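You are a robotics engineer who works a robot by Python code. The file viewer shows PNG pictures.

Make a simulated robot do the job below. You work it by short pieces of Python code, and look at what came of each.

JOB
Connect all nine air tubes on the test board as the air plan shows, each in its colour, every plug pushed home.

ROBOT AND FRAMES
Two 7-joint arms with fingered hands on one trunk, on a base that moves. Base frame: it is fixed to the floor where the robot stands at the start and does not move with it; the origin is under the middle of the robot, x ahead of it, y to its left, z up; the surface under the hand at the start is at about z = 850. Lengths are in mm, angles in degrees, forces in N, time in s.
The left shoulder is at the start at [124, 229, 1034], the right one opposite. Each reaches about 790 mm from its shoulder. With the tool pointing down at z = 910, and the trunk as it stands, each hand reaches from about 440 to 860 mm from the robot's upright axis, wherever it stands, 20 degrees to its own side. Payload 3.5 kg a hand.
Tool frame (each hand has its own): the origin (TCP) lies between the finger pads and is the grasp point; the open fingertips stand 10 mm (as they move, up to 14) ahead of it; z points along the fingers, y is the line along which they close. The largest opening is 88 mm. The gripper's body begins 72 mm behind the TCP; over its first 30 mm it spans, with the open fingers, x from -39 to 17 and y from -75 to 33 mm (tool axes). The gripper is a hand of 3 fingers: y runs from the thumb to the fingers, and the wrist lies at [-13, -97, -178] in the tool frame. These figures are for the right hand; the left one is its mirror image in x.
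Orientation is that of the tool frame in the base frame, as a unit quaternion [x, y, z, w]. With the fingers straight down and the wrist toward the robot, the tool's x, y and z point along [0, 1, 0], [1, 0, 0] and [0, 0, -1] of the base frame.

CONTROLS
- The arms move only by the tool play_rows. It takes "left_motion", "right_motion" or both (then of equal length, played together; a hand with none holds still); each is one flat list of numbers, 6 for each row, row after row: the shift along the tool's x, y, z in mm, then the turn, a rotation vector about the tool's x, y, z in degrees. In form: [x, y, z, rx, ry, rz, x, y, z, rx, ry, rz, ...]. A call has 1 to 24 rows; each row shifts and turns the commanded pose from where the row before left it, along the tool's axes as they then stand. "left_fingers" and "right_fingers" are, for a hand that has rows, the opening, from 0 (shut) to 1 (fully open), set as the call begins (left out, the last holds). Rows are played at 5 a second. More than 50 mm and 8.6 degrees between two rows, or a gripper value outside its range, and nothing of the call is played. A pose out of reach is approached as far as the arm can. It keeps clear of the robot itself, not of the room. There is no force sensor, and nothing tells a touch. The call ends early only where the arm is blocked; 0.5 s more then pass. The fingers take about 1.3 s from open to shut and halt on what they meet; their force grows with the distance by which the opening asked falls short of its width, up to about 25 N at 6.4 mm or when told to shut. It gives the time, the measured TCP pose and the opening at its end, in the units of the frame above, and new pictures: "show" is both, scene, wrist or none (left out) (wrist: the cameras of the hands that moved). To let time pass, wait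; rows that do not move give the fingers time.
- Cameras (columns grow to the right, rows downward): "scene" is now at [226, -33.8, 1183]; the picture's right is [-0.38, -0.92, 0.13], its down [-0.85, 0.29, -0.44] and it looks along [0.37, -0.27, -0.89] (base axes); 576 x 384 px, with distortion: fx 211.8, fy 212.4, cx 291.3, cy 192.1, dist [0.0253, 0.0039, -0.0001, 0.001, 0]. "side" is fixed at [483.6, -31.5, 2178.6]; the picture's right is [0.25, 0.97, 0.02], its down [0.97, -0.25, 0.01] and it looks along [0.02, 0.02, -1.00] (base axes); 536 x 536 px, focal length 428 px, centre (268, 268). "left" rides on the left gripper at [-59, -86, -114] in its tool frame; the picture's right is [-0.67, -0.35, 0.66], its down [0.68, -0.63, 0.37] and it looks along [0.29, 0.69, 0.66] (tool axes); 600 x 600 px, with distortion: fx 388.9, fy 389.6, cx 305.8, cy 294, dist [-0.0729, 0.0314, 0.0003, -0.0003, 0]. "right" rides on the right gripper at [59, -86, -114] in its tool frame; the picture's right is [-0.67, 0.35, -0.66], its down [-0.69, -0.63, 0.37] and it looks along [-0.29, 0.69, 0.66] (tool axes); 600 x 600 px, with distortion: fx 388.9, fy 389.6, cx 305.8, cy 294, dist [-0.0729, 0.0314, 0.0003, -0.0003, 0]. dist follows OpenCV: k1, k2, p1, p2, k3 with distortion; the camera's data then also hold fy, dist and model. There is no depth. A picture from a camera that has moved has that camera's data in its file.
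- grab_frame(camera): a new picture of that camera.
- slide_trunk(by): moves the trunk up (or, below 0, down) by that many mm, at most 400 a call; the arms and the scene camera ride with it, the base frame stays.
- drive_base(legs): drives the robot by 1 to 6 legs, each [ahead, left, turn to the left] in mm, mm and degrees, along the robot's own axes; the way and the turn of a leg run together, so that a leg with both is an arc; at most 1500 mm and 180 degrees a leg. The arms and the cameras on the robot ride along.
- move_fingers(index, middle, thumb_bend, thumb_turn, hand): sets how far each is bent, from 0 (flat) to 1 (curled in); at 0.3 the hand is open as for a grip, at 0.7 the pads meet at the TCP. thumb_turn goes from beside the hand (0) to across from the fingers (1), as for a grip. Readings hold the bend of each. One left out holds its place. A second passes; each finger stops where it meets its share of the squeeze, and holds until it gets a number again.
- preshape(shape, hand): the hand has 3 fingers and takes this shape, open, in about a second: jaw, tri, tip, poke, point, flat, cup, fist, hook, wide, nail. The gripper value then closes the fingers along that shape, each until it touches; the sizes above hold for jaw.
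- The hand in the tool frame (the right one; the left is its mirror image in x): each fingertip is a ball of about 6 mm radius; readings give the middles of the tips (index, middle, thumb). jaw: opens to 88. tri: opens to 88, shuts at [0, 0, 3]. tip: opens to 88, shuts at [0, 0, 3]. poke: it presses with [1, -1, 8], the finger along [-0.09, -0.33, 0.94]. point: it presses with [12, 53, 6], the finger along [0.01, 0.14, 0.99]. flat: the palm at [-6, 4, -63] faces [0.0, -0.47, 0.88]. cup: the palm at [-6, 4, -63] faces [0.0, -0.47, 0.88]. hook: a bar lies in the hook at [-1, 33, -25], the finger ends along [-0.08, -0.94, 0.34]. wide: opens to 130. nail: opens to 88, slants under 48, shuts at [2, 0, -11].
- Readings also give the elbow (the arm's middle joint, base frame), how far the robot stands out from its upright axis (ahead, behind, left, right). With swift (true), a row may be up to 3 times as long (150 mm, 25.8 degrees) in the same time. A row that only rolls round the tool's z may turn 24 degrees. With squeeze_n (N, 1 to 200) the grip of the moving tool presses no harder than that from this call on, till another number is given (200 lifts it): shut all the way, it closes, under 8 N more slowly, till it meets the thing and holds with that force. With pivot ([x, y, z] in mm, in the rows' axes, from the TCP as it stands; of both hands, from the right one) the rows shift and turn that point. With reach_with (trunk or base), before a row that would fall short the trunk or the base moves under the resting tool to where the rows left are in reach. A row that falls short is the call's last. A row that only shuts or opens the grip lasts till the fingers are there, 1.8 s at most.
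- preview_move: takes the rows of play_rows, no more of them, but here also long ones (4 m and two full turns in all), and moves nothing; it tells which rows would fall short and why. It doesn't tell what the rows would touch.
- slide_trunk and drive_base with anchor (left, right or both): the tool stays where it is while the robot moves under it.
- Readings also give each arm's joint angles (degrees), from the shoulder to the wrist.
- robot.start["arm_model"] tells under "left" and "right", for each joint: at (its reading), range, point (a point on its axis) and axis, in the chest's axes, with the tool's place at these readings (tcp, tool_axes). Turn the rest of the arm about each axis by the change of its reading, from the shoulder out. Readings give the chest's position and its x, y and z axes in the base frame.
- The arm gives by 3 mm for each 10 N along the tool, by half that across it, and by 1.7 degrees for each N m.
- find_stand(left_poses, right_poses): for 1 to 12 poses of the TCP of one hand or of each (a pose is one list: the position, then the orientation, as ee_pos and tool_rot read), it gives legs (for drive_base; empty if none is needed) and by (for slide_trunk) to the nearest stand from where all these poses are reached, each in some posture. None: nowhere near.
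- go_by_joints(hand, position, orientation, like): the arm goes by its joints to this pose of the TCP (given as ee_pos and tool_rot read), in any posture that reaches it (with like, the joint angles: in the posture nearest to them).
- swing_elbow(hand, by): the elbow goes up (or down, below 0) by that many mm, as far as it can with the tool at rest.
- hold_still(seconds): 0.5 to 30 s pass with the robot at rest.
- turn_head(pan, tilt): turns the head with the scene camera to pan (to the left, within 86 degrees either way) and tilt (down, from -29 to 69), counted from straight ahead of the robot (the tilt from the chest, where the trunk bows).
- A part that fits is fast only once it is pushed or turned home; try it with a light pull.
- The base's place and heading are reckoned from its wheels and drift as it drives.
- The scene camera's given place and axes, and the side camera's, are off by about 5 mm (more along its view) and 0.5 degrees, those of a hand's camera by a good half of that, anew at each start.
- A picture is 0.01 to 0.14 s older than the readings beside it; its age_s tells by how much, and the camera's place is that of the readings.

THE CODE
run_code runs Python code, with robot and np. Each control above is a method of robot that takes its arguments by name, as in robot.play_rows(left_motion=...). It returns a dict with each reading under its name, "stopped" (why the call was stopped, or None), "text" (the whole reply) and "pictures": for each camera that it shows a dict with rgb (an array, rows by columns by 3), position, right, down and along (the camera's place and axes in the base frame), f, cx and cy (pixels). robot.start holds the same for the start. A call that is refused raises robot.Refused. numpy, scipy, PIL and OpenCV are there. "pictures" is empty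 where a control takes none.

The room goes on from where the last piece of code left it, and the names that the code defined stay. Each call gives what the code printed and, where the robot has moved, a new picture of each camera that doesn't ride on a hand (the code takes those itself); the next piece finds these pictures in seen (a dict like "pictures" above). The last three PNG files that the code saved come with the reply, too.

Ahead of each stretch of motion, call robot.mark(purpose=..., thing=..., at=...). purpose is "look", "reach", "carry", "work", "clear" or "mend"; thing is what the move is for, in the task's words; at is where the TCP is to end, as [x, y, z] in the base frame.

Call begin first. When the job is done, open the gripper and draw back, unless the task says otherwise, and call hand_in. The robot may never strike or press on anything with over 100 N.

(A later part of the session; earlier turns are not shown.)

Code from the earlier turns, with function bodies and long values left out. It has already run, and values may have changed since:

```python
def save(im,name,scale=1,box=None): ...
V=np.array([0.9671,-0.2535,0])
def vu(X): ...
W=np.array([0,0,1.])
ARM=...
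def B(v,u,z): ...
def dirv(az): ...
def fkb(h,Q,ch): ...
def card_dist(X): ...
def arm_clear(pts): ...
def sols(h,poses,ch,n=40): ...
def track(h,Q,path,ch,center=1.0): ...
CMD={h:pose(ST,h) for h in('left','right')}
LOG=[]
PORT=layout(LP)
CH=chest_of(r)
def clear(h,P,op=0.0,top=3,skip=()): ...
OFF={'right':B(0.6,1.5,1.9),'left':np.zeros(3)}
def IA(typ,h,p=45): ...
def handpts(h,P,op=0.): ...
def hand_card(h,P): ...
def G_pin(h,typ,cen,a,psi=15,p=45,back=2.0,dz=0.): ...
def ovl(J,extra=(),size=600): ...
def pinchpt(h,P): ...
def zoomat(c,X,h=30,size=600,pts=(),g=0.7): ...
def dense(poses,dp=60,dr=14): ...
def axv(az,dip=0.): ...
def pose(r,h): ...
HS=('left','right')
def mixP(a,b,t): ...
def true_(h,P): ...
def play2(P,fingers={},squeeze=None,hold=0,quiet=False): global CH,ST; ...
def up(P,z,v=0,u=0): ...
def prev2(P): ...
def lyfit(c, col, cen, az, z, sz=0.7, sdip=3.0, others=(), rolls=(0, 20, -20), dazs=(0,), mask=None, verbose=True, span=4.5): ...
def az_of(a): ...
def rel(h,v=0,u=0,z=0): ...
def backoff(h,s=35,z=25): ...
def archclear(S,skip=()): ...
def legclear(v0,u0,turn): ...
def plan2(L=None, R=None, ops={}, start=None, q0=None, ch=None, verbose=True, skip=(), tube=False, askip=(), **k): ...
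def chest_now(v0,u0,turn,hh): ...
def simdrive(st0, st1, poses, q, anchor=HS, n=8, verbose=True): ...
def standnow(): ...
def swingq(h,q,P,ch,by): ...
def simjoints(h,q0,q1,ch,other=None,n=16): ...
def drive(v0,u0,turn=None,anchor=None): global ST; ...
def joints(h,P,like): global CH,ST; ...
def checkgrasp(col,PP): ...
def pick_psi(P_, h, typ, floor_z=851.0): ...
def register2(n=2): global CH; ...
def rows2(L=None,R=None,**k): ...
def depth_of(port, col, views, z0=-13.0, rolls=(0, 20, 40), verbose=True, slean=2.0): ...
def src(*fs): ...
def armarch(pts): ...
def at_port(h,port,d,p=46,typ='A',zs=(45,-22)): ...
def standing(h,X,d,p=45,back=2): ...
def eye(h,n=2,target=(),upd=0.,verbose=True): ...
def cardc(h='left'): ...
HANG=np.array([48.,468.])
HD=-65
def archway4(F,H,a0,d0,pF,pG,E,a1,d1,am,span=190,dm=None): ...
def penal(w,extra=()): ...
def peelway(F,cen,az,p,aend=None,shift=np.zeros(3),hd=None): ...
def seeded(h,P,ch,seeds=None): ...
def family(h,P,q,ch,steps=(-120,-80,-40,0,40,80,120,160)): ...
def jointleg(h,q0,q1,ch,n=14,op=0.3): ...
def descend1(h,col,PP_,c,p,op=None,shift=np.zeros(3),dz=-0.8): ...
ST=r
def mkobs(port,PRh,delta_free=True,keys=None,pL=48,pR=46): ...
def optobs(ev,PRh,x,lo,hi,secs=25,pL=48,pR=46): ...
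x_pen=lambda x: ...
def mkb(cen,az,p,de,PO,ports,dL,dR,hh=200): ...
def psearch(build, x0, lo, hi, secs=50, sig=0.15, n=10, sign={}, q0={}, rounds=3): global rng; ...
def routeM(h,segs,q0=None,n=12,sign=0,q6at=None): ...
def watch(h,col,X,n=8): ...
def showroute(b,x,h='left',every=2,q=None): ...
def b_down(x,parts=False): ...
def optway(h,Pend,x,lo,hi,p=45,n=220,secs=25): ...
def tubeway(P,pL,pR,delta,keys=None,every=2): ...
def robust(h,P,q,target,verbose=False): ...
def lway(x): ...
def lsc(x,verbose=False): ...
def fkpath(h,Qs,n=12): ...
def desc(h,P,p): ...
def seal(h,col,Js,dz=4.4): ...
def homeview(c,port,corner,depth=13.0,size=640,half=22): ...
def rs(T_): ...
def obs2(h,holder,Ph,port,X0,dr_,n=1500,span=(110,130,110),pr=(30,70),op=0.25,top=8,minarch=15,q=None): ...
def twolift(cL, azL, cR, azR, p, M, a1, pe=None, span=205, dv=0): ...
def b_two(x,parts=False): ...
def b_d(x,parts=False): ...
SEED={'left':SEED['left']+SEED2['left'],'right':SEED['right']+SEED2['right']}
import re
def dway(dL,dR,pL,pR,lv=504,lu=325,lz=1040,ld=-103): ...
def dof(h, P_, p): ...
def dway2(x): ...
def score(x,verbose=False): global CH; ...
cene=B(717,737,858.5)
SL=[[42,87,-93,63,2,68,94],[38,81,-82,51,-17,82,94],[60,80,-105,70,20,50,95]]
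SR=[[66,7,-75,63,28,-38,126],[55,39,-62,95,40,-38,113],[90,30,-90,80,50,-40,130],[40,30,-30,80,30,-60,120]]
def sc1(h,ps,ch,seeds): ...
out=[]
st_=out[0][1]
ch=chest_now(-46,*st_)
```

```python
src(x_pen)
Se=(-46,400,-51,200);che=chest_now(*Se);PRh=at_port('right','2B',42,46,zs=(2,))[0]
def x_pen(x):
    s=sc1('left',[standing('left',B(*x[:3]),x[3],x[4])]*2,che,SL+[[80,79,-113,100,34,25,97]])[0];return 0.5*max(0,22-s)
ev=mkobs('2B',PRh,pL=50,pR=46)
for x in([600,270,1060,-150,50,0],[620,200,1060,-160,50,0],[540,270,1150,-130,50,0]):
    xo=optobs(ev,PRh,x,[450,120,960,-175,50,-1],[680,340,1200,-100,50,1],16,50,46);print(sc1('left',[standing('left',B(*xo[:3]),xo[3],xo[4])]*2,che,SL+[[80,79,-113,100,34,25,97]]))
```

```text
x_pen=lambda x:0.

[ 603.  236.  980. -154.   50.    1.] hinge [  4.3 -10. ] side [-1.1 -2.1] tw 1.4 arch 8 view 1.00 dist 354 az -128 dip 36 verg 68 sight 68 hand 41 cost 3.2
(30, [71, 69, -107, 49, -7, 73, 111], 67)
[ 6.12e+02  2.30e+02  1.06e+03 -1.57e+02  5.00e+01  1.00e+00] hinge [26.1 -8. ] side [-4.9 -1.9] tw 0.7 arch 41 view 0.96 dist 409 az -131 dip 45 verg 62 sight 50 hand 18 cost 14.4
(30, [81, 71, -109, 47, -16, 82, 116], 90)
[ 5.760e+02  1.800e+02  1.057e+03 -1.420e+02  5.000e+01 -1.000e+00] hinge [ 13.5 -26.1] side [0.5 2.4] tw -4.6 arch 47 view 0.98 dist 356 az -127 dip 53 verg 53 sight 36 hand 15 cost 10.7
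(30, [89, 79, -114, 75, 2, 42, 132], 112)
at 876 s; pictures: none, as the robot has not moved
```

```python
dLe,dRe=-157,42
POe=standing('left',B(605,238,1005),-153,50)
def mke(cen,az,p,de,PO,dL,dR,hh=200):
    b0=mkb(cen,az,p,de,PO,('2B','LIFTA'),dL,dR,hh)
    def b(x,parts=False):
        x=np.array(x,float);y=np.r_[x[:14],x[0]+x[14],x[1]+x[15],x[16:20]]
        if parts: return b0(y,True)
        return b0(y)
    return b
b_e=mke(cene,91,50,0,POe,dLe,dRe)
#      u0, t,  hv, hu, hz,  a0,am, sv, su, ae, ev, eu, a1, dd, dub, dtb, mv, mu, mz, md
x0=[400,-50,450,120,1185,41,40,0,-10,95,420,100,55,-3,0,0,600,245,1130,-145]
lo=[360,-54,400,40,1170,5,5,-60,-150,60,360,0,25,-25,-1,-0.1,540,180,1100,-165]
hi=[440,-46,600,300,1210,85,85,40,30,110,520,220,75,25,1,0.1,640,320,1220,-110]
w_,pen=b_e(x0);showroute(b_e,x0,'left',3,q=seeded('left',w_['left'][0][1][0],chest_now(*w_['left'][0][0]))[0])
```

```text
[717. 733. 896.] [  66   90 -128   65   80  -42   66] ez 1259 card 88
   [717. 731. 921.] [  57   95 -110   73   66  -58   79] ez 1263 card 90
   [ 717.  727. 1069.] [ 63 105 -99  86  64 -96  76] ez 1302 card 115
   [ 717.  724. 1198.] [  67  110  -88   89   62 -113   62] ez 1323 card 129
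   [ 717.  723. 1357.] [  77  111  -73   80   57 -119   36] ez 1337 card 138
   [ 659.  579. 1431.] [  87  103  -63   99   69 -147   39] ez 1342 card 138
   [ 600.  436. 1504.] [ 135   85 -104   99   91 -159   51] ez 1423 card 176
   [ 542.  292. 1578.] [ 138   62  -99   82   86 -145   35] ez 1471 card 188
   [ 484.  149. 1651.] [ 138   33  -91   42   66 -114    2] ez 1478 card 190
   [ 579.  231. 1589.] [ 134   46  -74   37   80 -120   13] ez 1474 card 188
   [ 636.  284. 1458.] [ 119   67  -61   50  108 -126   37] ez 1419 card 170
   [ 619.  304. 1347.] [  98   88  -56   74  127 -107   53] ez 1355 card 142
   [ 557.  277. 1224.] [ 65 108 -56 102 139 -47  45] ez 1331 card 132

   [ 536.  265. 1193.] [ 58 110 -60 109 152 -27  29] ez 1331 card 132
   [ 603.  244. 1092.] [ 44  74 -33  66 154 -74  15] ez 1192 card 44
   [591. 274. 973.] [ 34  58 -16  54 144 -91   4] ez 1110 card -17
   [590. 274. 904.] [ 35  47  -5  39 133 -97  -4] ez 1077 card -42
at 876 s; pictures: none, as the robot has not moved
```

```python
def mk1(cen,az,p,hh=200):
    G0=G_pin('left','A',cen,axv(az),10,p)
    def b(x,parts=False):
        u0,t,hv,hu,hz,a0,am,su,ae,ev_,eu,a1,dd,v1,u1,z1,a_1,d_1,v2,u2,a_2,d_2=x;S_=(-46,u0,t,hh);H=B(hv,hu,hz);E=B(ev_,eu,1190);d1=a1+dd
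        w=archway4('left',H,a0,a0,(p+15,p),46,E,a1,d1,am,span=200,dm=am+dd/2);gr=standing('right',H,a0,46);pre=(gr[0]-dirv(a0)*75+W*5,gr[1])
        top=G_pin('left','A',H+dirv(a0)*HANG[0]+W*HANG[1],axv(a0,HD),0,p+10,2,0);pw=peelway('left',cen,az,p,ae,B(0,su,0),-50)
        m1=G_pin('left','A',B(v1,u1,z1),axv(a_1,d_1),0,p+6,2,0);m2=G_pin('left','A',B(v2,u2,hz+HANG[1]),axv(a_2,d_2),0,p+8,2,0)
        col=np.array([H+W*z for z in range(-30,260,20)]);pp=dense([pw[-1],m1,m2,top],60,30);hg=np.array([pinchpt('left',p_)-dirv(az_of(p_[1]@IA('A','left',p+6)['a']))*60-W*z for p_ in pp for z in(500,440)])
        pen=penal({'left':w['left'],'right':[pre,gr]+w['right']},[archclear((col,np.full(len(col),8.)))[0]/2,(card_dist(col).min()-8)/2,clear('right',gr,0.3,1)[0][1]/2,archclear((hg,np.full(len(hg),8.)))[0]/1.2,card_dist(hg).min()/3,(870-(hg@V).max())/2.5])
        pen-=0.25*max(0,-(d_1+d_2)/2*-1+55)
        if parts: return dict(S=S_,H=H,pw=pw,top=top,pre=pre,gr=gr,w=w,G0=G0,a0=a0,d0=a0,E=E,a1=a1,d1=d1,am=am,m1=m1,m2=m2)
        return {'left':[(S_,[up(G0,35),G0]+pw+[m1,m2,top]+w['left'])],'right':[(S_,[pre,gr]+w['right'])]},pen
    return b
b_1=mk1(cene,91,50)
#   u0, t, hv, hu, hz, a0,am, su,ae, ev, eu,a1,dd, v1,u1,z1,a_1,d_1, v2,u2,a_2,d_2
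x0=[400,-50,470,128,1180,35,38,-10,88,420,90,50,-3,710,620,1560,75,-55,620,370,55,-60]
lo=[370,-53,400,40,1172,10,10,-150,60,360,0,30,-15,620,480,1480,40,-65,500,250,20,-68]
hi=[430,-48,600,260,1205,70,80,30,110,520,200,70,15,780,740,1640,100,-48,720,480,90,-50]
b1_=psearch(b_1,x0,lo,hi,52,0.12)
```

```text
1 tries; score 21 [395, -52, 400, 197, 1174, 49, 41, 30, 87, 407, 71, 49, 3, 725, 659, 1635, 61, -59, 625, 440, 63, -58] pen 30 (mg,ez,card,self,err,q2,q6,arch)
   left [18, 143, 34, 84, 30, 24, 16, 149, 135] [29, 95, -79, 66, 74, -52, 62] -> [119, 14, 123, 103, -12, -132, -9]
   right [39, 177, 118, 110, 30, 42, 98, 188, 50] [105, 38, -83, 105, 71, -45, 130] -> [95, 30, -69, 80, 92, -47, 90]
at 876 s; pictures: none, as the robot has not moved
```

```python
x=b1_[2];w_,pen=b_1(x);Qs=seeded('left',w_['left'][0][1][0],chest_now(*w_['left'][0][0]));print(Qs.round())
showroute(b_1,x,'left',2,q=b1_[1]['left']['Q0'])
showroute(b_1,x0,'left',2,q=[57,95,-110,73,66,-58,79])
```

```text
[[  72.   90. -143.   65.   82.  -35.   67.]
 [  57.   94. -118.   66.   78.  -43.   65.]
 [  56.   94. -117.   66.   78.  -43.   65.]
 [  45.   95. -101.   66.   76.  -47.   64.]
 [  46.   95. -102.   66.   77.  -46.   64.]
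 [  29.   95.  -79.   66.   74.  -52.   62.]
 [  70.   91. -138.   65.   81.  -37.   67.]]
   [717. 733. 896.] [ 28  95 -78  66  74 -52  62] ez 1240 card 74
   [717. 734. 883.] [ 26  94 -77  67  68 -51  69] ez 1232 card 68
   [717. 742. 960.] [ 29 101 -76  78  62 -70  79] ez 1269 card 92
   [ 717.  751. 1069.] [ 32 109 -73  86  62 -89  75] ez 1310 card 117
   [ 717.  757. 1155.] [ 34 115 -69  89  62 -97  67] ez 1338 card 133
   [ 717.  761. 1251.] [ 37 123 -64  90  61 -97  54] ez 1370 card 149
   [ 717.  763. 1357.] [ 42 128 -57  87  60 -93  36] ez 1392 card 159
   [ 720.  720. 1468.] [ 49 127 -41  82  58 -89  11] ez 1392 card 160
   [ 722.  677. 1578.] [ 79 100 -17  68  36 -94 -32] ez 1345 card 136
   [ 704.  612. 1635.] [101  83 -19  62  24 -98 -43] ez 1374 card 150
   [ 664.  524. 1638.] [ 103   72  -18   67   20 -114  -34] ez 1378 card 151
   [ 624.  437. 1641.] [ 108   58  -19   64   13 -123  -27] ez 1389 card 157
   [ 546.  354. 1641.] [ 108   44  -14   72   10 -135  -27] ez 1382 card 159
   [ 468.  272. 1641.] [ 111   28  -12   71    2 -139  -26] ez 1381 card 169
   [ 462.  255. 1627.] [ 114   19    0   66   -5 -139  -22] ez 1388 card 177
   [ 529.  295. 1581.] [ 116   20   22   64  -10 -139  -17] ez 1399 card 178
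   [ 583.  310. 1501.] [ 117   20   46   66  -13 -139  -12] ez 1397 card 176
   [ 602.  306. 1398.] [ 116   18   70   75  -17 -139   -8] ez 1385 card 174
   [ 587.  284. 1299.] [ 117   14   92   89  -19 -137   -8] ez 1375 card 173
   [ 556.  244. 1223.] [ 119   13  113  100  -16 -133   -8] ez 1372 card 174

   [717. 733. 896.] [  52   93 -106   66   77  -48   64] ez 1249 card 82
   [717. 733. 883.] [  46   92 -101   66   70  -48   72] ez 1239 card 74
   [717. 730. 960.] [ 50  98 -96  78  63 -73  80] ez 1270 card 94
   [ 717.  727. 1069.] [ 55 105 -90  87  63 -96  76] ez 1300 card 113
   [ 717.  725. 1155.] [  58  109  -84   90   63 -108   67] ez 1318 card 125
   [ 717.  723. 1251.] [  63  114  -77   91   60 -112   53] ez 1336 card 137
   [ 717.  723. 1357.] [  69  116  -67   87   56 -111   33] ez 1347 card 144
   [ 713.  669. 1458.] [  80  108  -53   82   52 -114   13] ez 1344 card 141
   [ 709.  616. 1559.] [  98   91  -44   68   38 -112  -11] ez 1361 card 145
   [ 673.  516. 1594.] [ 105   80  -42   71   39 -122  -11] ez 1377 card 152
   [ 636.  417. 1629.] [ 113   66  -43   65   37 -125  -12] ez 1404 card 163
   [ 596.  324. 1646.] [ 118   53  -43   59   36 -125  -12] ez 1422 card 173
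   [ 551.  239. 1646.] [ 120   43  -43   56   36 -124  -10] ez 1427 card 179
   [ 506.  153. 1646.] [ 125   31  -46   44   34 -115  -11] ez 1438 card 185
   [ 574.  203. 1619.] [ 130   33  -38   24   38 -110   -8] ez 1466 card 187
   [ 632.  249. 1552.] [ 131   40  -29   13   45 -110   -3] ez 1473 card 187
   [ 653.  275. 1456.] [ 109   50   -6   40   67 -139   26] ez 1391 card 161
   [ 636.  289. 1346.] [  80   59    4   65  110 -152   66] ez 1281 card 102
   [ 594.  270. 1254.] [  52   61   12   86  116 -125   73] ez 1184 card 40
   [ 550.  245. 1193.] [  33   50   22   99  110 -106   76] ez 1088 card -34
at 876 s; pictures: none, as the robot has not moved
```

```python
def g_(t,k):
    m=re.search(k+r': (.*)',t);return eval(m.group(1)) if m else None
for t in LOG:
    ts=g_(t,'time_s')
    if ts and 745<ts<812 and g_(t,'left_ee_pos'):
        print(ts,vu(np.array(g_(t,'left_ee_pos'))).round(),np.round(g_(t,'left_joint angles')).astype(int),'|',vu(np.array(g_(t,'right_ee_pos'))).round(),np.round(g_(t,'right_joint angles')).astype(int),np.round(g_(t,'robot x, y, heading')),g_(t,r'trunk travel left \(down, up\)')[1])
```

```text
745.1 [ 554.  131. 1642.] [ 131   47  -74   64   58 -115   -1] | [ 464.   32. 1193.] [ 80  19 -46  94  64 -89 130] [ 23. 248. -52.] 150.0
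746.2 [ 552.  122. 1641.] [ 132   46  -76   63   59 -114    0] | [ 464.   32. 1193.] [ 80  19 -47  94  64 -89 130] [ 23. 248. -52.] 150.0
767.5 [ 553.  121. 1641.] [ 132   46  -76   63   59 -114    0] | [ 514.   79. 1180.] [ 84   9 -48  77  59 -79 123] [ 23. 248. -52.] 150.0
784.6 [ 553.  124. 1640.] [ 132   46  -76   63   59 -114    0] | [ 541.  104. 1175.] [ 88   2 -49  67  57 -75 121] [ 23. 248. -52.] 150.0
786.4 [ 553.  123. 1640.] [ 132   46  -76   63   59 -114    0] | [ 541.  104. 1175.] [ 88   2 -49  67  57 -75 121] [ 23. 248. -52.] 150.0
791.8 [ 495.  297. 1192.] [ 81 129 -85 126 150 -28  28] | [ 417.  103. 1193.] [ 80  19 -49 104  69 -89 131] [ 23. 248. -52.] 150.0
793.2 [ 495.  297. 1192.] [ 81 129 -85 126 150 -29  28] | [ 417.  103. 1193.] [ 80  19 -49 104  69 -89 131] [ 23. 248. -52.] 150.0
798.6 [ 495.  294. 1191.] [ 77  85 -63 118  83 -42 108] | [ 421.  100. 1192.] [ 69  42 -36  97  84 -75  98] [ 80. 442. -49.] 152.0
803.4 [ 540.  303. 1018.] [ 76  75 -96  97  32  10 120] | [451. 101. 968.] [ 53  21 -52  90  28 -91 153] [ 80. 442. -49.] 152.0
805.3 [604. 241. 992.] [  82   47 -113   46   12   54  125] | [488.  90. 936.] [ 58  16 -54  73  28 -81 146] [ 80. 442. -49.] 152.0
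807.3 [604. 241. 990.] [  82   47 -113   46   12   54  125] | [488.  92. 929.] [ 59  14 -55  71  28 -83 145] [ 80. 442. -49.] 152.0
808.5 [604. 241. 990.] [  82   47 -113   46   12   54  125] | [486.  90. 926.] [ 58  14 -55  70  28 -83 145] [ 80. 442. -49.] 152.0
809.5 [604. 241. 990.] [  82   47 -113   46   12   54  125] | [486.  91. 925.] [ 58  14 -55  70  28 -82 145] [ 80. 442. -49.] 152.0
810.4 [603. 241. 990.] [  82   47 -113   46   12   54  125] | [488.  92. 923.] [ 58  14 -55  70  27 -82 145] [ 80. 442. -49.] 152.0
811.8 [602. 241. 991.] [  81   46 -113   45   12   55  125] | [489.  90. 909.] [ 58  13 -56  67  25 -79 145] [ 80. 442. -49.] 152.0
at 876 s; pictures: none, as the robot has not moved
```

```python
def _routeM(h,segs,q0=None,n=12,sign=0,q6at=None):
    ch=chest_now(*segs[0][0])
    if q0 is None:
        S=[s for s in sols(h,[segs[0][1][0]],ch,n)[0] if s[0][5]*sign>=0]
        if not S: return None
        Q=np.array([s[0] for s in S])
    else: Q=np.atleast_2d(np.array(q0,float))
    Q0=Q.copy();det=[];last=None;ends=[]
    for st_,poses in segs:
        c2=chest_now(*st_)
        if last is not None: Q_=c2[1]@ch[1].T;poses=[(c2[0]+Q_@(last[0]-ch[0]),Q_@last[1])]+poses
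        ch=c2;T=track(h,Q,dense(poses),ch);Q=T['Q'];last=poses[-1];H=T['hist'][1:];q2=H[:,:,1].min(0);q6=np.abs(H[:,:,5]).max(0);ends.append(Q)
        aa=armarch(fkb(h,H.reshape(-1,7),ch)[2]).reshape(H.shape[:2]).min(0)
        det.append(np.array([T['mg'],(T['ez']-925)/2,np.minimum(T['card']/1.8,min(hand_card(h,p_) for p_ in poses)/1.2)+5,T['self']/1.5+5,30-T['err']*10,(q2+Q2MIN)*1.6,155-q6,aa/1.5+15,np.full(len(Q),99.),(-H[:,:,2].max(0)-Q3MAX[h])]))
    d=np.min(det,0);d[8]=np.abs(H[-3:,:,5]).min(0)+3;sc=d.min(0);i=int(sc.argmax())
    return dict(s=float(sc[i]),det=d[:,i].round().astype(int).tolist(),Q0=Q0[i].round().astype(int).tolist(),Q=Q[i].round().astype(int).tolist(),ends=[e[i] for e in ends])
Q2MIN=6;Q3MAX={'left':30,'right':-99}
for t in LOG:
    ts=g_(t,'time_s')
    if ts and 722<ts<746 and g_(t,'left_ee_pos'):
        print(ts,vu(np.array(g_(t,'left_ee_pos'))).round(),np.round(g_(t,'left_joint angles')).astype(int),np.round(g_(t,'robot x, y, heading')))
SEEDL=SEED['left'];SEED['left']=[[62,85,-115,63,75,-53,65],[57,82,-101,68,66,-69,70]]
x0=[365,-45,492,134,1177,36,38,-10,86,420,60,52,-3,700,620,1560,75,-55,620,370,55,-60]
lo=[330,-52,420,40,1172,10,10,-150,60,360,-20,30,-15,620,480,1480,40,-65,500,250,20,-68]
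hi=[430,-40,600,260,1205,70,80,30,110,520,200,70,15,780,740,1640,100,-48,720,480,90,-50]
b1_=psearch(b_1,x0,lo,hi,50,0.12)
```

```text
723.1 [675. 636. 861.] [  56   79 -109   62   68  -59   74] [ 24. 248. -52.]
724.6 [675. 637. 860.] [  56   79 -109   62   68  -59   74] [ 23. 248. -52.]
725.9 [677. 635. 941.] [  65   85 -111   74   63  -79   83] [ 23. 248. -52.]
731.6 [ 686.  628. 1347.] [  94  111  -92   95   43 -106   31] [ 23. 248. -52.]
745.1 [ 554.  131. 1642.] [ 131   47  -74   64   58 -115   -1] [ 23. 248. -52.]
1 tries; score 24 [359, -47, 420, 138, 1172, 29, 38, -150, 88, 367, 63, 53, -6, 703, 663, 1486, 96, -58, 609, 460, 31, -50] pen 24 (mg,ez,card,self,err,q2,q6,arch)
   left [28, 142, 34, 68, 30, 82, 22, 110, 33, 20] [57, 89, -115, 59, 81, -42, 57] -> [58, 106, -54, 116, 129, -30, 51]
   right [22, 114, 124, 102, 30, 25, 49, 180, 91, 135] [77, 24, -50, 112, 67, -105, 151] -> [70, 24, -36, 102, 74, -88, 111]
at 876 s; pictures: none, as the robot has not moved
```

```python
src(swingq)
x1=b1_[2].copy();x1[0]=365;x1[1]=-48.5;F1=b_1(x1,True);w_,pen=b_1(x1);rl=routeM('left',w_['left']);rr=routeM('right',w_['right']);print(rl['det'],rl['Q'],rr['det'],rr['Q'])
ch1=chest_now(*F1['S']);P1={h:F1['w'][h][-1] for h in HS};q1={'left':np.array(rl['Q'],float),'right':np.array(rr['Q'],float)}
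family('left',P1['left'],q1['left'],ch1,(0,20,40,60,80))
for X,d in (((540,240,1175),-130),((590,245,1150),-135),((610,245,1120),-145),((605,238,1005),-153)):
    Pp=standing('left',B(*X),d,50);print(X,d);qq=seeded('left',Pp,ch1,[[70,80,-100,80,20,30,100]])[0];family('left',Pp,qq,ch1,(-40,0,40))
```

```text
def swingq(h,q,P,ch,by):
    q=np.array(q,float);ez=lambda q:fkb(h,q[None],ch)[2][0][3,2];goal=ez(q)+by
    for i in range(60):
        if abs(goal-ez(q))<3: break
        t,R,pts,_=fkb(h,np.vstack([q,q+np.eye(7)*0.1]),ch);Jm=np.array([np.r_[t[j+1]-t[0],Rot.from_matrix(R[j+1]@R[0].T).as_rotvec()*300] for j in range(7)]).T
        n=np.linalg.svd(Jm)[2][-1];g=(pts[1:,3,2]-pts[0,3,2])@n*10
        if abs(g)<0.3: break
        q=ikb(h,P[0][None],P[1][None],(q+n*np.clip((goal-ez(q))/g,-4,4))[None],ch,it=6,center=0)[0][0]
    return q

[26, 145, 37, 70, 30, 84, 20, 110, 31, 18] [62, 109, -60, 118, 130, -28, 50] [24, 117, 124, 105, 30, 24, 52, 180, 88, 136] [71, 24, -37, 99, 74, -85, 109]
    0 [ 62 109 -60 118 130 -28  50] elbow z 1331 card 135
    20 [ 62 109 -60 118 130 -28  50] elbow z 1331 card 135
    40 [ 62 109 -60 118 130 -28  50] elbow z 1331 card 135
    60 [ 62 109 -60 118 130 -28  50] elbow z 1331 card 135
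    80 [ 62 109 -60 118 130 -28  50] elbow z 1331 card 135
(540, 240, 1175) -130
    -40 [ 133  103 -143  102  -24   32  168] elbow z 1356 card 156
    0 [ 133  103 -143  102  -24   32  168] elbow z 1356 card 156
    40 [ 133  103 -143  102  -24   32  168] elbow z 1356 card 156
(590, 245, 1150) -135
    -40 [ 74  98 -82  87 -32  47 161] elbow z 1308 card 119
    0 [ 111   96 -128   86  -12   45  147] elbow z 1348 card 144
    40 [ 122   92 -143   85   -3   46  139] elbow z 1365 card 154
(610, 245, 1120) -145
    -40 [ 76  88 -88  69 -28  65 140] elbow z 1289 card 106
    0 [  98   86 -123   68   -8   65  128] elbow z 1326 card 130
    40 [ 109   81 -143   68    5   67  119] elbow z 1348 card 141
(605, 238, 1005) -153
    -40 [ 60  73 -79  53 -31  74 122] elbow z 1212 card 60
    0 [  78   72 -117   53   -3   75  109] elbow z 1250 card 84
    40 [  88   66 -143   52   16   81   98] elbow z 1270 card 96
at 876 s; pictures: none, as the robot has not moved
```

```python
for hh in(200,260,320,345): c_=chest_now(-46,365,-48.5,hh);print(hh,vu(c_[0]).round(),np.degrees(np.arccos(c_[1][2,2])).round(1))
def xy(q): ph=np.radians(q[4]+(180 if q[5]<0 else 0)+0.25*q[5]);return (0.87*abs(q[5])*np.array([np.cos(ph),np.sin(ph)])).round().astype(int).tolist()
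for hh in(200,270,340):
  ch=chest_now(-46,365,-48.5,hh)
  for X,d in (((490,220,1190),-110),((490,220,1190),-127),((540,260,1170),-110),((540,260,1170),-125),((590,250,1150),-110),((590,250,1150),-125),((610,245,1130),-140)):
    Pp=standing('left',B(*X),d,50);o=[]
    for q3 in(-70,-95,-120):
        qq=seeded('left',Pp,ch,[[80,90,q3,100,60,-30,100]])[0];o.append((round(qq[2]),xy(qq)))
    print(hh,X,d,o)
```

```text
200 [ -50.  377. 1231.] 3.3
260 [ -61.  389. 1293.] 0.0
320 [ -61.  389. 1353.] 0.0
345 [ -61.  389. 1378.] 0.0
200 (490, 220, 1190) -110 [(-71, [-9, -26]), (-87, [-10, -26]), (-105, [-10, -26])]
200 (490, 220, 1190) -127 [(-79, [13, -20]), (-95, [13, -19]), (-111, [12, -19])]
200 (540, 260, 1170) -110 [(-77, [1, -18]), (-92, [0, -19]), (-107, [0, -20])]
200 (540, 260, 1170) -125 [(-82, [20, -14]), (-97, [20, -15]), (-115, [20, -15])]
200 (590, 250, 1150) -110 [(-80, [5, -15]), (-97, [5, -14]), (-113, [5, -14])]
200 (590, 250, 1150) -125 [(-74, [25, -14]), (-77, [25, -14]), (-77, [25, -14])]
200 (610, 245, 1130) -140 [(-39, [45, -34]), (-41, [45, -33]), (-41, [45, -33])]
270 (490, 220, 1190) -110 [(-72, [-17, -16]), (-87, [-17, -14]), (-105, [-17, -12])]
270 (490, 220, 1190) -127 [(-81, [7, -12]), (-95, [7, -9]), (-106, [7, -8])]
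270 (540, 260, 1170) -110 [(-78, [-5, -8]), (-92, [-5, -7]), (-113, [-5, -5])]
270 (540, 260, 1170) -125 [(-73, [16, -8]), (-77, [16, -7]), (-78, [16, -7])]
270 (590, 250, 1150) -110 [(-87, [1, -6]), (-99, [1, -4]), (-132, [1, 4])]
270 (590, 250, 1150) -125 [(-53, [21, -16]), (-61, [22, -13]), (-66, [22, -11])]
270 (610, 245, 1130) -140 [(-46, [43, -31]), (-46, [43, -31]), (-46, [43, -31])]
340 (490, 220, 1190) -110 [(-69, [-21, -7]), (-79, [-21, -5]), (-94, [-21, -2])]
340 (490, 220, 1190) -127 [(-125, [3, 7]), (-124, [4, 7]), (-127, [3, 8])]
340 (540, 260, 1170) -110 [(-65, [-9, -2]), (-66, [-9, -2]), (-65, [-9, -2])]
340 (540, 260, 1170) -125 [(-122, [12, 11]), (-135, [12, 15]), (-142, [11, 18])]
340 (590, 250, 1150) -110 [(-76, [-1, -1]), (-75, [-1, -1]), (-74, [-1, -1])]
340 (590, 250, 1150) -125 [(-128, [19, 18]), (-138, [18, 24]), (-137, [18, 23])]
340 (610, 245, 1130) -140 [(-136, [41, 34]), (-142, [39, 39]), (-139, [40, 37])]
at 876 s; pictures: none, as the robot has not moved
```

```python
def mk1(cen,az,p,hh=200,h2=335):
    G0=G_pin('left','A',cen,axv(az),10,p)
    def b(x,parts=False):
        u0,t,hv,hu,hz,a0,am,su,ae,ev_,eu,a1,dd,v1,u1,z1,a_1,d_1,v2,u2,a_2,d_2=x;S_=(-46,u0,t,hh);S2=(-46,u0,t,h2);H=B(hv,hu,hz);E=B(ev_,eu,1190);d1=a1+dd
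        w=archway4('left',H,a0,a0,(p+15,p),46,E,a1,d1,am,span=200,dm=am+dd/2);gr=standing('right',H,a0,46);pre=(gr[0]-dirv(a0)*75+W*5,gr[1])
        top=G_pin('left','A',H+dirv(a0)*HANG[0]+W*HANG[1],axv(a0,HD),0,p+10,2,0);pw=peelway('left',cen,az,p,ae,B(0,su,0),-50)
        m1=G_pin('left','A',B(v1,u1,z1),axv(a_1,d_1),0,p+6,2,0);m2=G_pin('left','A',B(v2,u2,hz+HANG[1]),axv(a_2,d_2),0,p+8,2,0)
        col=np.array([H+W*z for z in range(-30,260,20)]);pp=dense([pw[-1],m1,m2,top],60,30);hg=np.array([pinchpt('left',p_)-dirv(az_of(p_[1]@IA('A','left',p+6)['a']))*60-W*z for p_ in pp for z in(500,440)])
        pen=penal({'left':w['left'],'right':[pre,gr]+w['right']},[archclear((col,np.full(len(col),8.)))[0]/2,(card_dist(col).min()-8)/2,clear('right',gr,0.3,1)[0][1]/2,archclear((hg,np.full(len(hg),8.)))[0]/1.2,card_dist(hg).min()/3,(870-(hg@V).max())/2.5])
        pen=min(pen,32)-0.25*max(0,(d_1+d_2)/2+55)-0.3*max(0,abs(dd+0)-10)
        if parts: return dict(S=S_,S2=S2,H=H,pw=pw,top=top,pre=pre,gr=gr,w=w,G0=G0,a0=a0,d0=a0,E=E,a1=a1,d1=d1,am=am,m1=m1,m2=m2)
        return {'left':[(S_,[up(G0,35),G0]+pw[:2]),(S2,pw[2:]+[m1,m2,top]+w['left'])],'right':[(S2,[pre,gr]+w['right'])]},pen
    return b
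b_1=mk1(cene,91,50)
x0=[370,-49,450,138,1175,33,48,-60,88,400,63,70,-6,703,663,1500,90,-56,609,460,45,-54]
lo=[350,-52,410,40,1172,10,20,-150,60,360,-20,68,-15,620,480,1480,40,-65,500,250,20,-68]
hi=[410,-47,600,260,1205,70,80,30,110,520,200,74,15,780,740,1640,100,-48,720,480,90,-50]
b1_=psearch(b_1,x0,lo,hi,52,0.12)
```

```text
1 tries; score 25 [377, -48, 482, 109, 1179, 36, 52, -147, 81, 407, 7, 70, -5, 715, 660, 1535, 81, -48, 645, 446, 22, -50] pen 23 (mg,ez,card,self,err,q2,q6,arch)
   left [21, 145, 37, 113, 30, 80, 21, 111, 42, 21] [57, 91, -115, 62, 79, -43, 61] -> [38, 86, -51, 123, 40, -39, 136]
   right [32, 197, 137, 108, 30, 24, 108, 166, 32, 161] [87, 25, -88, 82, 49, -44, 141] -> [74, 23, -62, 56, 117, -46, 34]
at 876 s; pictures: none, as the robot has not moved
```

```python
x1=b1_[2].copy();F1=b_1(x1,True);w_,pen=b_1(x1);rl=routeM('left',w_['left']);rr=routeM('right',w_['right']);print(rl['det'],rl['Q'],rr['det'],rr['Q'])
showroute(b_1,x1,'left',2,q=rl['Q0'])
ch1=chest_now(*F1['S2']);P1={h:F1['w'][h][-1] for h in HS};q1={'left':np.array(rl['Q'],float),'right':np.array(rr['Q'],float)}
def way2(x,pL=50,pR=46,dR=42):
    a=x[0:4];e=x[4:8]
    Lw=[standing('left',B(*a[:3]),a[3],pL),standing('left',B(*e[:3]),e[3],pL)];Re=PORT['2B']+B(0,0,30+45+135)
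    r0=pinchpt('right',P1['right']);f=np.clip((a[0]-vu(pinchpt('left',P1['left']))[0])/130,0.2,0.8)
    return Lw,[standing('right',r0+(Re-r0)*f+W*10,(65+dR)/2,pR),standing('right',Re,dR,pR)]
def score2(x,verbose=False):
    global CH
    Lw,Rw=way2(x);P,info,qe=plan2(Lw,Rw,start=P1,q0=q1,ch=ch1,tube=True,verbose=verbose);CHs=CH;CH=ch1
    try: rb=robust('left',P['left'],q1['left'],np.array([80,80,-100,60,15,65,110]),verbose)
    finally: CH=CHs
    L_=info['left'];R_=info['right']
    t=[L_['arch'][0]+5,R_['arch'][0]+5,L_['card']*0.8,L_['mg']+8,R_['mg']+8,min(t[1] for t in info['tube'])+5,rb+5,35-10*L_['err'],35-10*R_['err']]
    return min(t)+0.05*np.mean(t)-0.15*info['rows'],t,P,qe
for x in([560,250,1175,-118,607,240,1145,-150],[540,250,1180,-112,607,240,1145,-145],[580,260,1160,-115,610,240,1145,-145]):
    s,t,P,qe=score2(np.array(x,float),True);print(round(s),np.round(t))
```

```text
[21, 145, 37, 113, 30, 80, 21, 111, 42, 21] [38, 86, -51, 123, 40, -39, 136] [32, 197, 137, 108, 30, 24, 108, 166, 32, 161] [74, 23, -62, 56, 117, -46, 34]
   [717. 733. 896.] [  54   91 -110   62   78  -45   61] ez 1246 card 79
   [717. 730. 883.] [  48   90 -104   63   70  -46   69] ez 1236 card 72
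   [717. 689. 960.] [ 55  95 -97  78  65 -77  81] ez 1264 card 92

   [ 716.  690. 1114.] [ 54  95 -95  78  64 -77  80] ez 1407 card 223
   [ 717.  645. 1069.] [ 50  76 -95  65  62 -96  85] ez 1333 card 173
   [ 717.  616. 1155.] [  56   80  -92   73   65 -115   82] ez 1362 card 199
   [ 717.  596. 1251.] [  63   87  -89   83   65 -126   75] ez 1402 card 230
   [ 716.  586. 1357.] [  71   96  -84   92   60 -126   60] ez 1442 card 254
   [ 715.  621. 1446.] [  78  104  -78   91   60 -119   44] ez 1468 card 269
   [ 714.  655. 1534.] [  86  106  -70   83   59 -114   26] ez 1481 card 276
   [ 685.  571. 1579.] [  91  109  -64   99   65 -106   14] ez 1489 card 281
   [ 656.  487. 1624.] [ 97 108 -57 103  73 -93  -2] ez 1496 card 284
   [ 621.  393. 1646.] [101  97 -55 104  75 -99  -1] ez 1507 card 285
   [ 580.  290. 1646.] [ 106   76  -60  100   71 -120   15] ez 1524 card 287
   [ 539.  186. 1646.] [ 111   55  -68   86   67 -131   24] ez 1540 card 292
   [ 547.  159. 1632.] [ 112   46  -68   70   70 -132   29] ez 1541 card 294
   [ 593.  212. 1585.] [ 109   54  -63   68   85 -134   42] ez 1533 card 291
   [ 607.  256. 1504.] [ 102   68  -62   77  103 -130   61] ez 1511 card 283
   [ 586.  274. 1400.] [  88   84  -60   94  109 -107   75] ez 1474 card 269
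   [ 544.  259. 1300.] [ 68  94 -57 111  98 -71  86] ez 1446 card 255
   [ 497.  219. 1224.] [ 50  92 -57 121  65 -43 115] ez 1410 card 215

   left {'err': 0.0, 'mg': 15, 'ez': 1369, 'card': 151, 'self': 236, 'clear': ('index/plugSUP', 217.4, 8), 'q': [75, 66, -117, 47, -2, 74, 112], 'arch': (67, '1A-STOPA', 2), 'archend': 85}
   right {'err': 0.0, 'mg': 34, 'ez': 1250, 'card': 190, 'self': 138, 'clear': ('thumb/plug1B', 172.4, 8), 'q': [64, 11, -67, 72, 41, -45, 114], 'arch': (56, '3A-GRIPA', 8), 'archend': 56}
   {'gap': (188, 0), 'rows': 8, 'tube': [(200, 93), (201, 89), (207, 89), (213, 94), (215, 90), (214, 87), (213, 85), (213, 82), (213, 76)]}
    0.3 [[80, 64, -129, 47, 9, 76, 107], [79, 64, -129, 47, 8, 76, 108], [80, 64, -130, 47, 9, 76, 107]] [155. 155. 155.] [11. 12. 10.] [50. 45. 54.]
    1.0 [[75, 66, -117, 47, -2, 74, 112], [75, 66, -117, 47, -2, 74, 112], [75, 66, -117, 47, -2, 74, 112]] [155. 155. 155.] [15. 15. 15.] [57. 52. 61.]
    2.5 [[40, 50, -5, 46, 131, -96, 14], [40, 50, -5, 46, 131, -96, 14], [40, 50, -5, 46, 130, -96, 14]] [108. 108. 107.] [21. 21. 21.] [56. 60. 53.]
-31 [ 72.  61. 121.  23.  42.  81. -33.  35.  35.]
   left {'err': 0.0, 'mg': 17, 'ez': 1369, 'card': 151, 'self': 234, 'clear': ('index/plugSUP', 217.6, 7), 'q': [78, 70, -120, 55, 5, 64, 114], 'arch': (69, '1A-STOPA', 1), 'archend': 84}
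   right {'err': 0.0, 'mg': 35, 'ez': 1254, 'card': 190, 'self': 140, 'clear': ('thumb/plug1B', 172.4, 7), 'q': [65, 12, -69, 72, 41, -45, 115], 'arch': (56, '3A-GRIPA', 6), 'archend': 56}
   {'gap': (188, 0), 'rows': 7, 'tube': [(200, 93), (204, 89), (214, 91), (218, 94), (215, 89), (213, 86), (212, 84), (213, 76)]}
    0.3 [[82, 68, -130, 55, 13, 66, 110], [82, 68, -129, 55, 12, 66, 110], [82, 68, -131, 55, 14, 66, 109]] [155. 155. 155.] [13. 15. 12.] [50. 45. 53.]
    1.0 [[78, 70, -120, 55, 6, 64, 114], [78, 70, -120, 55, 5, 64, 114], [78, 70, -121, 55, 6, 64, 114]] [155. 155. 155.] [16. 17. 16.] [57. 52. 60.]
    2.5 [[35, 54, -10, 54, 132, -85, 15], [73, 71, -108, 55, -4, 63, 119], [35, 54, -10, 54, 132, -85, 15]] [105. 155. 105.] [21. 21. 21.] [64. 66. 61.]
-25 [ 74.  61. 121.  25.  43.  81. -26.  35.  35.]
   left {'err': 0.0, 'mg': 23, 'ez': 1366, 'card': 151, 'self': 235, 'clear': ('index/plugSUP', 217.6, 8), 'q': [76, 70, -116, 54, 2, 65, 116], 'arch': (62, '1A-STOPA', 2), 'archend': 85}
   right {'err': 0.0, 'mg': 34, 'ez': 1249, 'card': 190, 'self': 138, 'clear': ('thumb/plug1B', 172.4, 8), 'q': [64, 11, -67, 72, 41, -45, 114], 'arch': (56, '3A-GRIPA', 8), 'archend': 56}
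   {'gap': (188, 0), 'rows': 8, 'tube': [(200, 93), (201, 87), (207, 84), (215, 93), (222, 89), (220, 87), (218, 86), (216, 80), (215, 76)]}
    0.3 [[80, 68, -125, 54, 9, 66, 112], [80, 68, -125, 54, 9, 66, 112], [80, 68, -125, 54, 10, 66, 112]] [155. 155. 155.] [19. 20. 19.] [51. 47. 53.]
    1.0 [[76, 70, -116, 54, 2, 65, 116], [76, 70, -116, 54, 2, 65, 116], [76, 70, -116, 54, 2, 65, 116]] [155. 155. 155.] [21. 21. 21.] [54. 52. 57.]
    2.5 [[36, 52, -7, 53, 130, -87, 16], [71, 71, -106, 54, -6, 64, 120], [36, 52, -6, 53, 129, -87, 16]] [102. 155. 101.] [21. 21. 21.] [65. 62. 60.]
-26 [ 67.  61. 121.  31.  42.  81. -27.  35.  35.]
at 876 s; pictures: none, as the robot has not moved
```

```python
S0=standnow();S1=(-46,377,-48,S0[3]);print(S0)
Lb=[backoff('left',25,12),backoff('left',60,50)];Lc=(B(530,480,1030),Lb[-1][1])
P,info,qe=plan2(Lb+[Lc],None,ops={'left':0.28},skip=('plugSTOPB',))
print([clear('left',p_,0.28,1)[0] for p_ in P['left']]);print([round(archclear(handpts('left',p_,0.28))[0]) for p_ in P['left']])
P2,q2,ch2=simdrive(S0,S1,{'left':Lc,'right':true_('right',CMD['right'])},qe,anchor=('left',));print(q2,vu(P2['right'][0]))
G0=G_pin('left','A',cene,axv(91),10,50);pre=up(G0,75);qp=seeded('left',pre,ch2,[[60,90,-112,68,78,-50,62]])[0];print(qp.round())
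print(jointleg('left',q2['left'],qp,ch2).round());simjoints('left',q2['left'],qp,ch2)
```

```text
(np.float64(-43.0), np.float64(413.0), np.float64(-29.851235709060703), 201.0)
   left {'err': 0.0, 'mg': 42, 'ez': 1212, 'card': 33, 'self': 277, 'clear': ('thumb/stop', 18.1, 1), 'q': [73, 92, -104, 91, 3, 49, 114], 'arch': (15, '1B-STOPB', 1), 'archend': 110}
   {'gap': (139, 0), 'rows': 6}
[('index/plugSTOPB', 2.3), ('index/plugSTOPB', 10.7), ('index/plugSTOPB', 31.5), ('index/plugSTOPB', 61.5), ('index/plugLIFTB', 92.2), ('index/plugLIFTB', 116.0), ('index/plugLIFTB', 129.5)]
[12, 15, 36, 59, 83, 100, 110]
   drive (mg,card,arch,clear,err) {'left': [31, 85, 110, 129, 0], 'right': [43, 99, 42, 34, 0]} leg 139
{'left': array([ 44.00083297, 115.56473832, -97.91037663,  96.45815886,
        16.6644633 ,  64.62441915,  89.5295209 ]), 'right': array([ 45.81753968,  33.87230705, -62.07015719, 100.39403785,
        34.1013767 , -36.02949129, 107.96940759])} [312.   75.2 938.3]
[  61.   97. -112.   67.   80.  -49.   58.]
[104.  99. 105. 117.  12.  36. 311.]
   joints: arch,clear,card,self,gap,ez,wall [104, 62, 99, 311, 999, 1274, 105] tcp [[530, 480, 1030], [609, 506, 980], [675, 556, 945], [717, 620, 925], [730, 683, 922], [717, 733, 936]]
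at 876 s; pictures: none, as the robot has not moved
```

```python
Lc=(B(540,500,1030),Lb[-1][1])
robot.mark(purpose='clear',thing='yellow plug in STOP B',at=[float(x) for x in Lc[0]])
rows2([rel('left',0,0,-1.5)],None,fingers={'left':0.29},quiet=True)
Lb=[backoff('left',25,12),backoff('left',60,50)]
P,info,qe=plan2(Lb+[Lc],None,ops={'left':0.28},skip=('plugSTOPB',))
if prev2(P): play2(P)
print(cardc())
c=eye('right',4,('STOPB','LIFTA'));cl=eye('left',3)
depth_of('STOPB','y',[(c,'own'),(cl,'own')]);
save(np.hstack([zoomat(c,PORT['STOPB']+W*10,h=30,size=520,g=0.9),zoomat(cl,PORT['STOPB']+W*10,h=30,size=520,g=0.9)]),'a.png')
```

```text
left {'err': 0.0, 'mg': 42, 'ez': 1211, 'card': 33, 'self': 277, 'clear': ('thumb/stop', 17.3, 1), 'q': [72, 92, -103, 87, 1, 54, 113], 'arch': (16, '1B-STOPB', 1), 'archend': 125}
   {'gap': (139, 0), 'rows': 6}
every row is in reach
left vu [ 538.1  499.3 1028.7] meas-cmd(vu) [-1.9  0.4 -0.3] rot [-0.   0.   0.1] w 23.3 q [  78   92 -112   88    5   55  109] elbow [ 368.1  765.  1289.5] t 879.0 stopped: None
89.44700315118101
right fix by LIFTA true-cmd [-5.3  1.7 13.9]
left fix by LIFTA true-cmd [-2.2  1.9 -0.1]
STOPB depth 12.1 lean [-1.1  1.2] sup 0.91 med 0.28 [47, 33]
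at 879 s; pictures: scene, side, a.png
```

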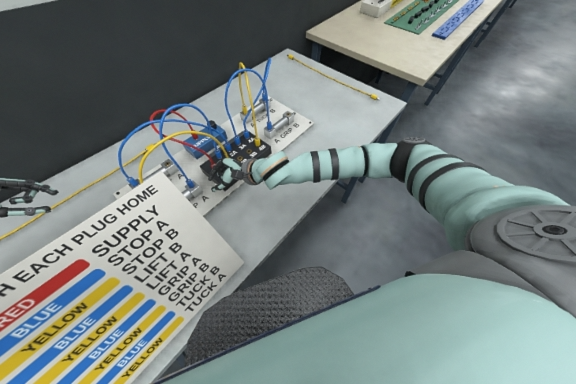

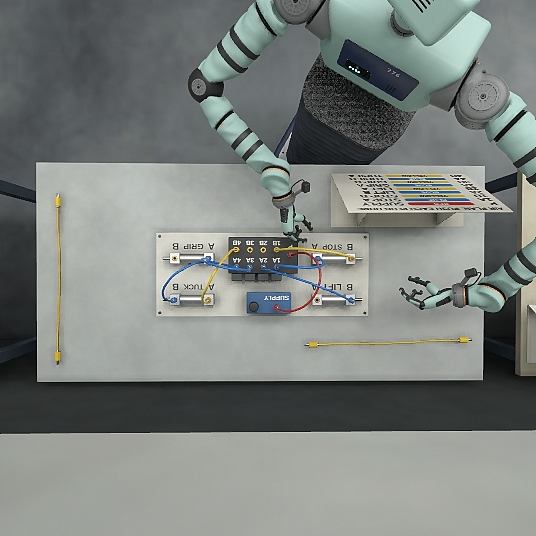

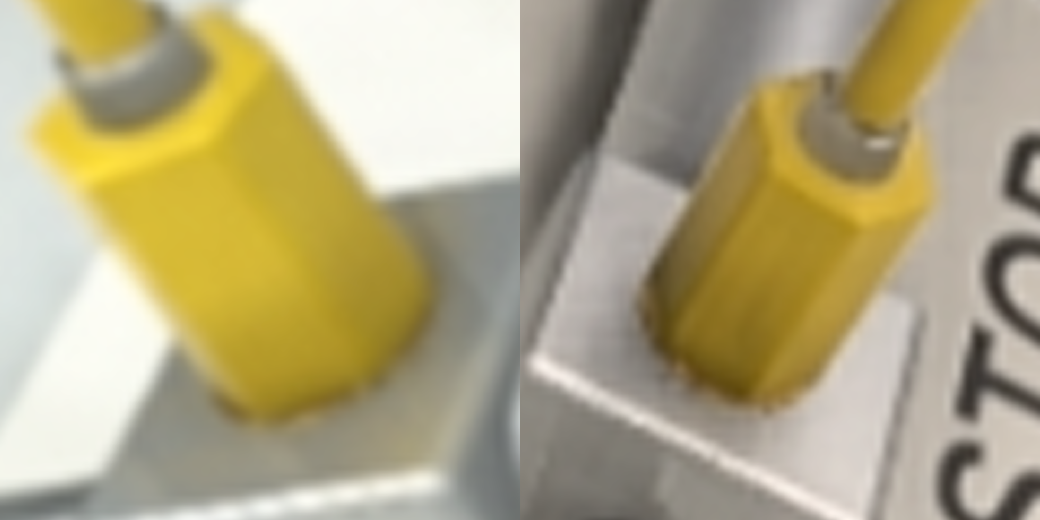

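```python
G0=G_pin('left','A',cene,axv(91),10,50);pre=up(G0,70)
robot.mark(purpose='reach',thing='yellow tube for 2B and LIFT A',at=[float(x) for x in G0[0]])
drive(-46,377,-48,anchor='left');print(standnow(),ST['left_joint angles'],vu(pose(ST,'right')[0]))
qp=seeded('left',pre,CH,[[62,92,-114,66,80,-49,60]])[0];print(qp.round());jl=jointleg('left',ST['left_joint angles'],qp,CH);print(jl.round());simjoints('left',ST['left_joint angles'],qp,CH)
```

```text
leg [ 20. -30. -18.] now (array([-42.8, 374.7]), np.float64(-48.2512357090607)) None | time_s: 882.1
(np.float64(-42.8), np.float64(374.7), np.float64(-48.2512357090607), 201.0) [63.2, 116.6, -118.0, 91.7, 11.1, 70.4, 89.1] [314.3  72.8 939.4]
[  62.   97. -114.   67.   79.  -47.   59.]
[120.  98. 101. 116.  16.  45. 311.]
   joints: arch,clear,card,self,gap,ez,wall [119, 65, 98, 311, 999, 1274, 101] tcp [[538, 499, 1031], [617, 520, 984], [684, 564, 951], [726, 623, 932], [737, 684, 926], [717, 733, 931]]
at 882 s; pictures: scene, side
```

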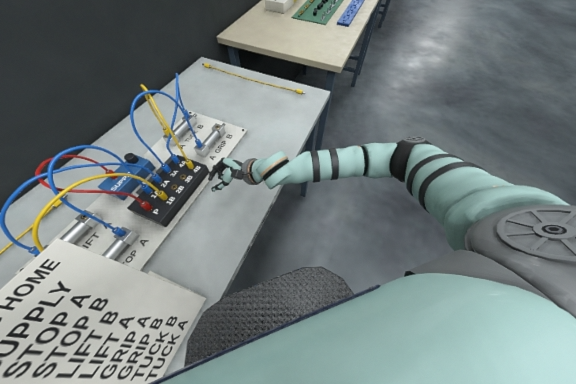

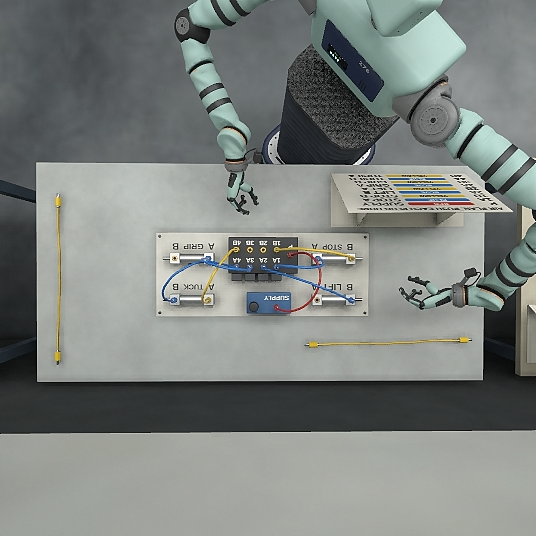

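```python
register2()
OFF['left']=np.array([-0.3,-1,1.]);pre=up(G0,52);qp=seeded('left',pre,CH,[[62,92,-114,66,80,-49,60]])[0];simjoints('left',ST['left_joint angles'],qp,CH)
joints('left',pre,qp);print(cardc())
c=eye('left',3);PPe=lyfit(c,'y',cene,91,858.5,rolls=(0,15,-15,30),span=9)
save(np.hstack([ovl(PPe,size=600),c['rgb']]),'a.png')
```

```text
drift [0.1 3. ] turn 0.57 4
   joints: arch,clear,card,self,gap,ez,wall [123, 49, 89, 311, 999, 1259, 102] tcp [[534, 502, 1031], [614, 524, 981], [681, 568, 944], [724, 626, 922], [735, 686, 911], [717, 733, 913]]
left vu [716.3 734.  911.5] meas-cmd(vu) [-1.2 -0.2 -0.1] rot [0.1 0.  0.1] w 23.3 q [  57   94 -111   64   79  -45   58] elbow [ 445.3  618.6 1260.2] t 884.7 stopped: None
85.88647579517561
left fix by  true-cmd [-0.1  0.5 -1.1]
plug [717.7 738.2 858. ] az 92.0 dip -0.4 corner 1 support [0.9, 0.91, 0.88, 0.89] med 0.15
at 885 s; pictures: scene, side, a.png
```

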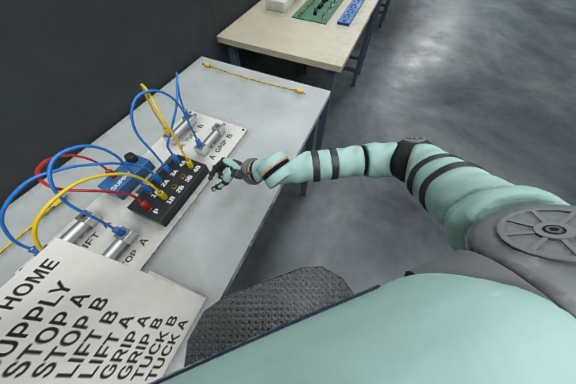

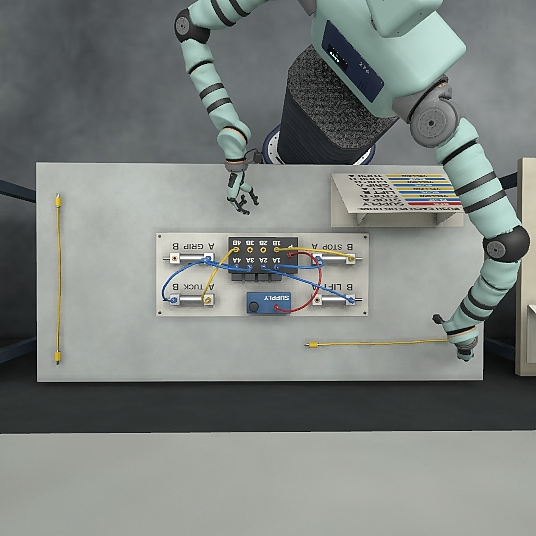

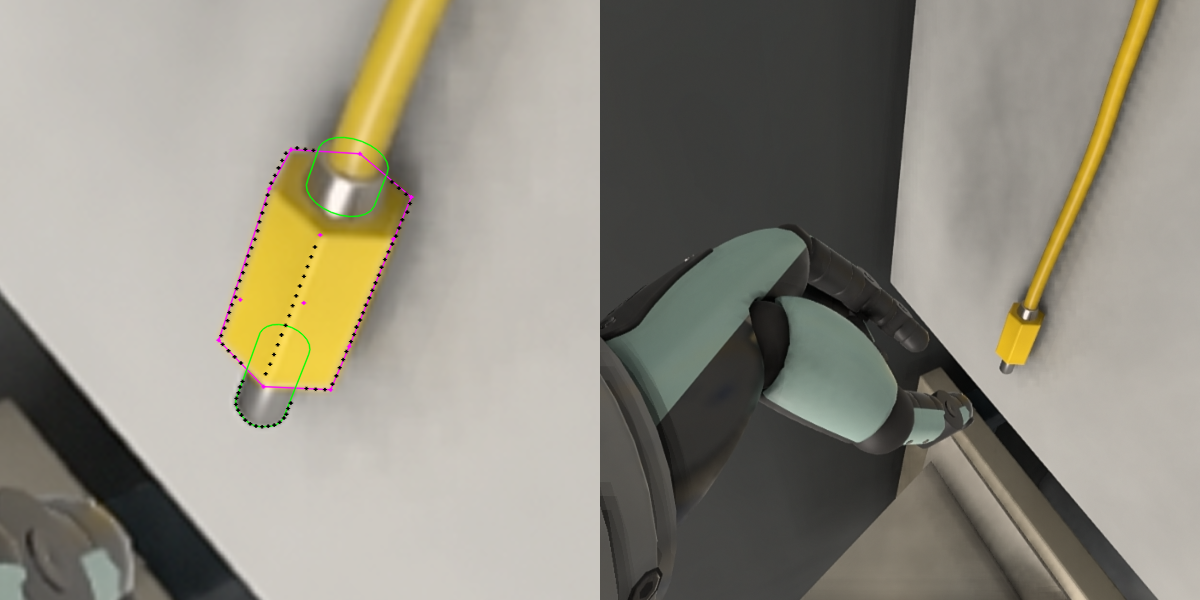

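```python
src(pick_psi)
pe_=48;Gd=descend1('left','y',PPe,c,pe_);a=true_('left',CMD['left'])
mid=(Gd[0]+W*20,mixP(a,Gd,0.8)[1]);rows2([mid,up(Gd,6),Gd],None)
print(checkgrasp('y',{'left':PPe}),ST['left_fingertips'])
```

```text
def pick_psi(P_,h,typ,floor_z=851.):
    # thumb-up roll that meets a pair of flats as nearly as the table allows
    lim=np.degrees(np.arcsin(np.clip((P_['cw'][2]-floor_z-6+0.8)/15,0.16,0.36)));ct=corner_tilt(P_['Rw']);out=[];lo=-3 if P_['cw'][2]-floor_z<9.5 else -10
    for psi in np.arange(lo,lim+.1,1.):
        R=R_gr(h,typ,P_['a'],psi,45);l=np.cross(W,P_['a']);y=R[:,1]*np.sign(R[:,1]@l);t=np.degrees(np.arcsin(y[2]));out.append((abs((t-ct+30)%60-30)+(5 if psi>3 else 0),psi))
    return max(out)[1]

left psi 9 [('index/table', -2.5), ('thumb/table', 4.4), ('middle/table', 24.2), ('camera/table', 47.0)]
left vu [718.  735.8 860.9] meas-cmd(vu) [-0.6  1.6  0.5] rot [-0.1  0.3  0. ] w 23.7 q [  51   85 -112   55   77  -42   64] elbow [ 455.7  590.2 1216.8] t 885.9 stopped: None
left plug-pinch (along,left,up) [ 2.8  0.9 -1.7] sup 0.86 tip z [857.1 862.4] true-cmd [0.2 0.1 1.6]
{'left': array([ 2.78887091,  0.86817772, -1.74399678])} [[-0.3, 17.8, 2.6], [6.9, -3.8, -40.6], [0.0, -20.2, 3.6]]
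at 886 s; pictures: scene, side, a.png
```

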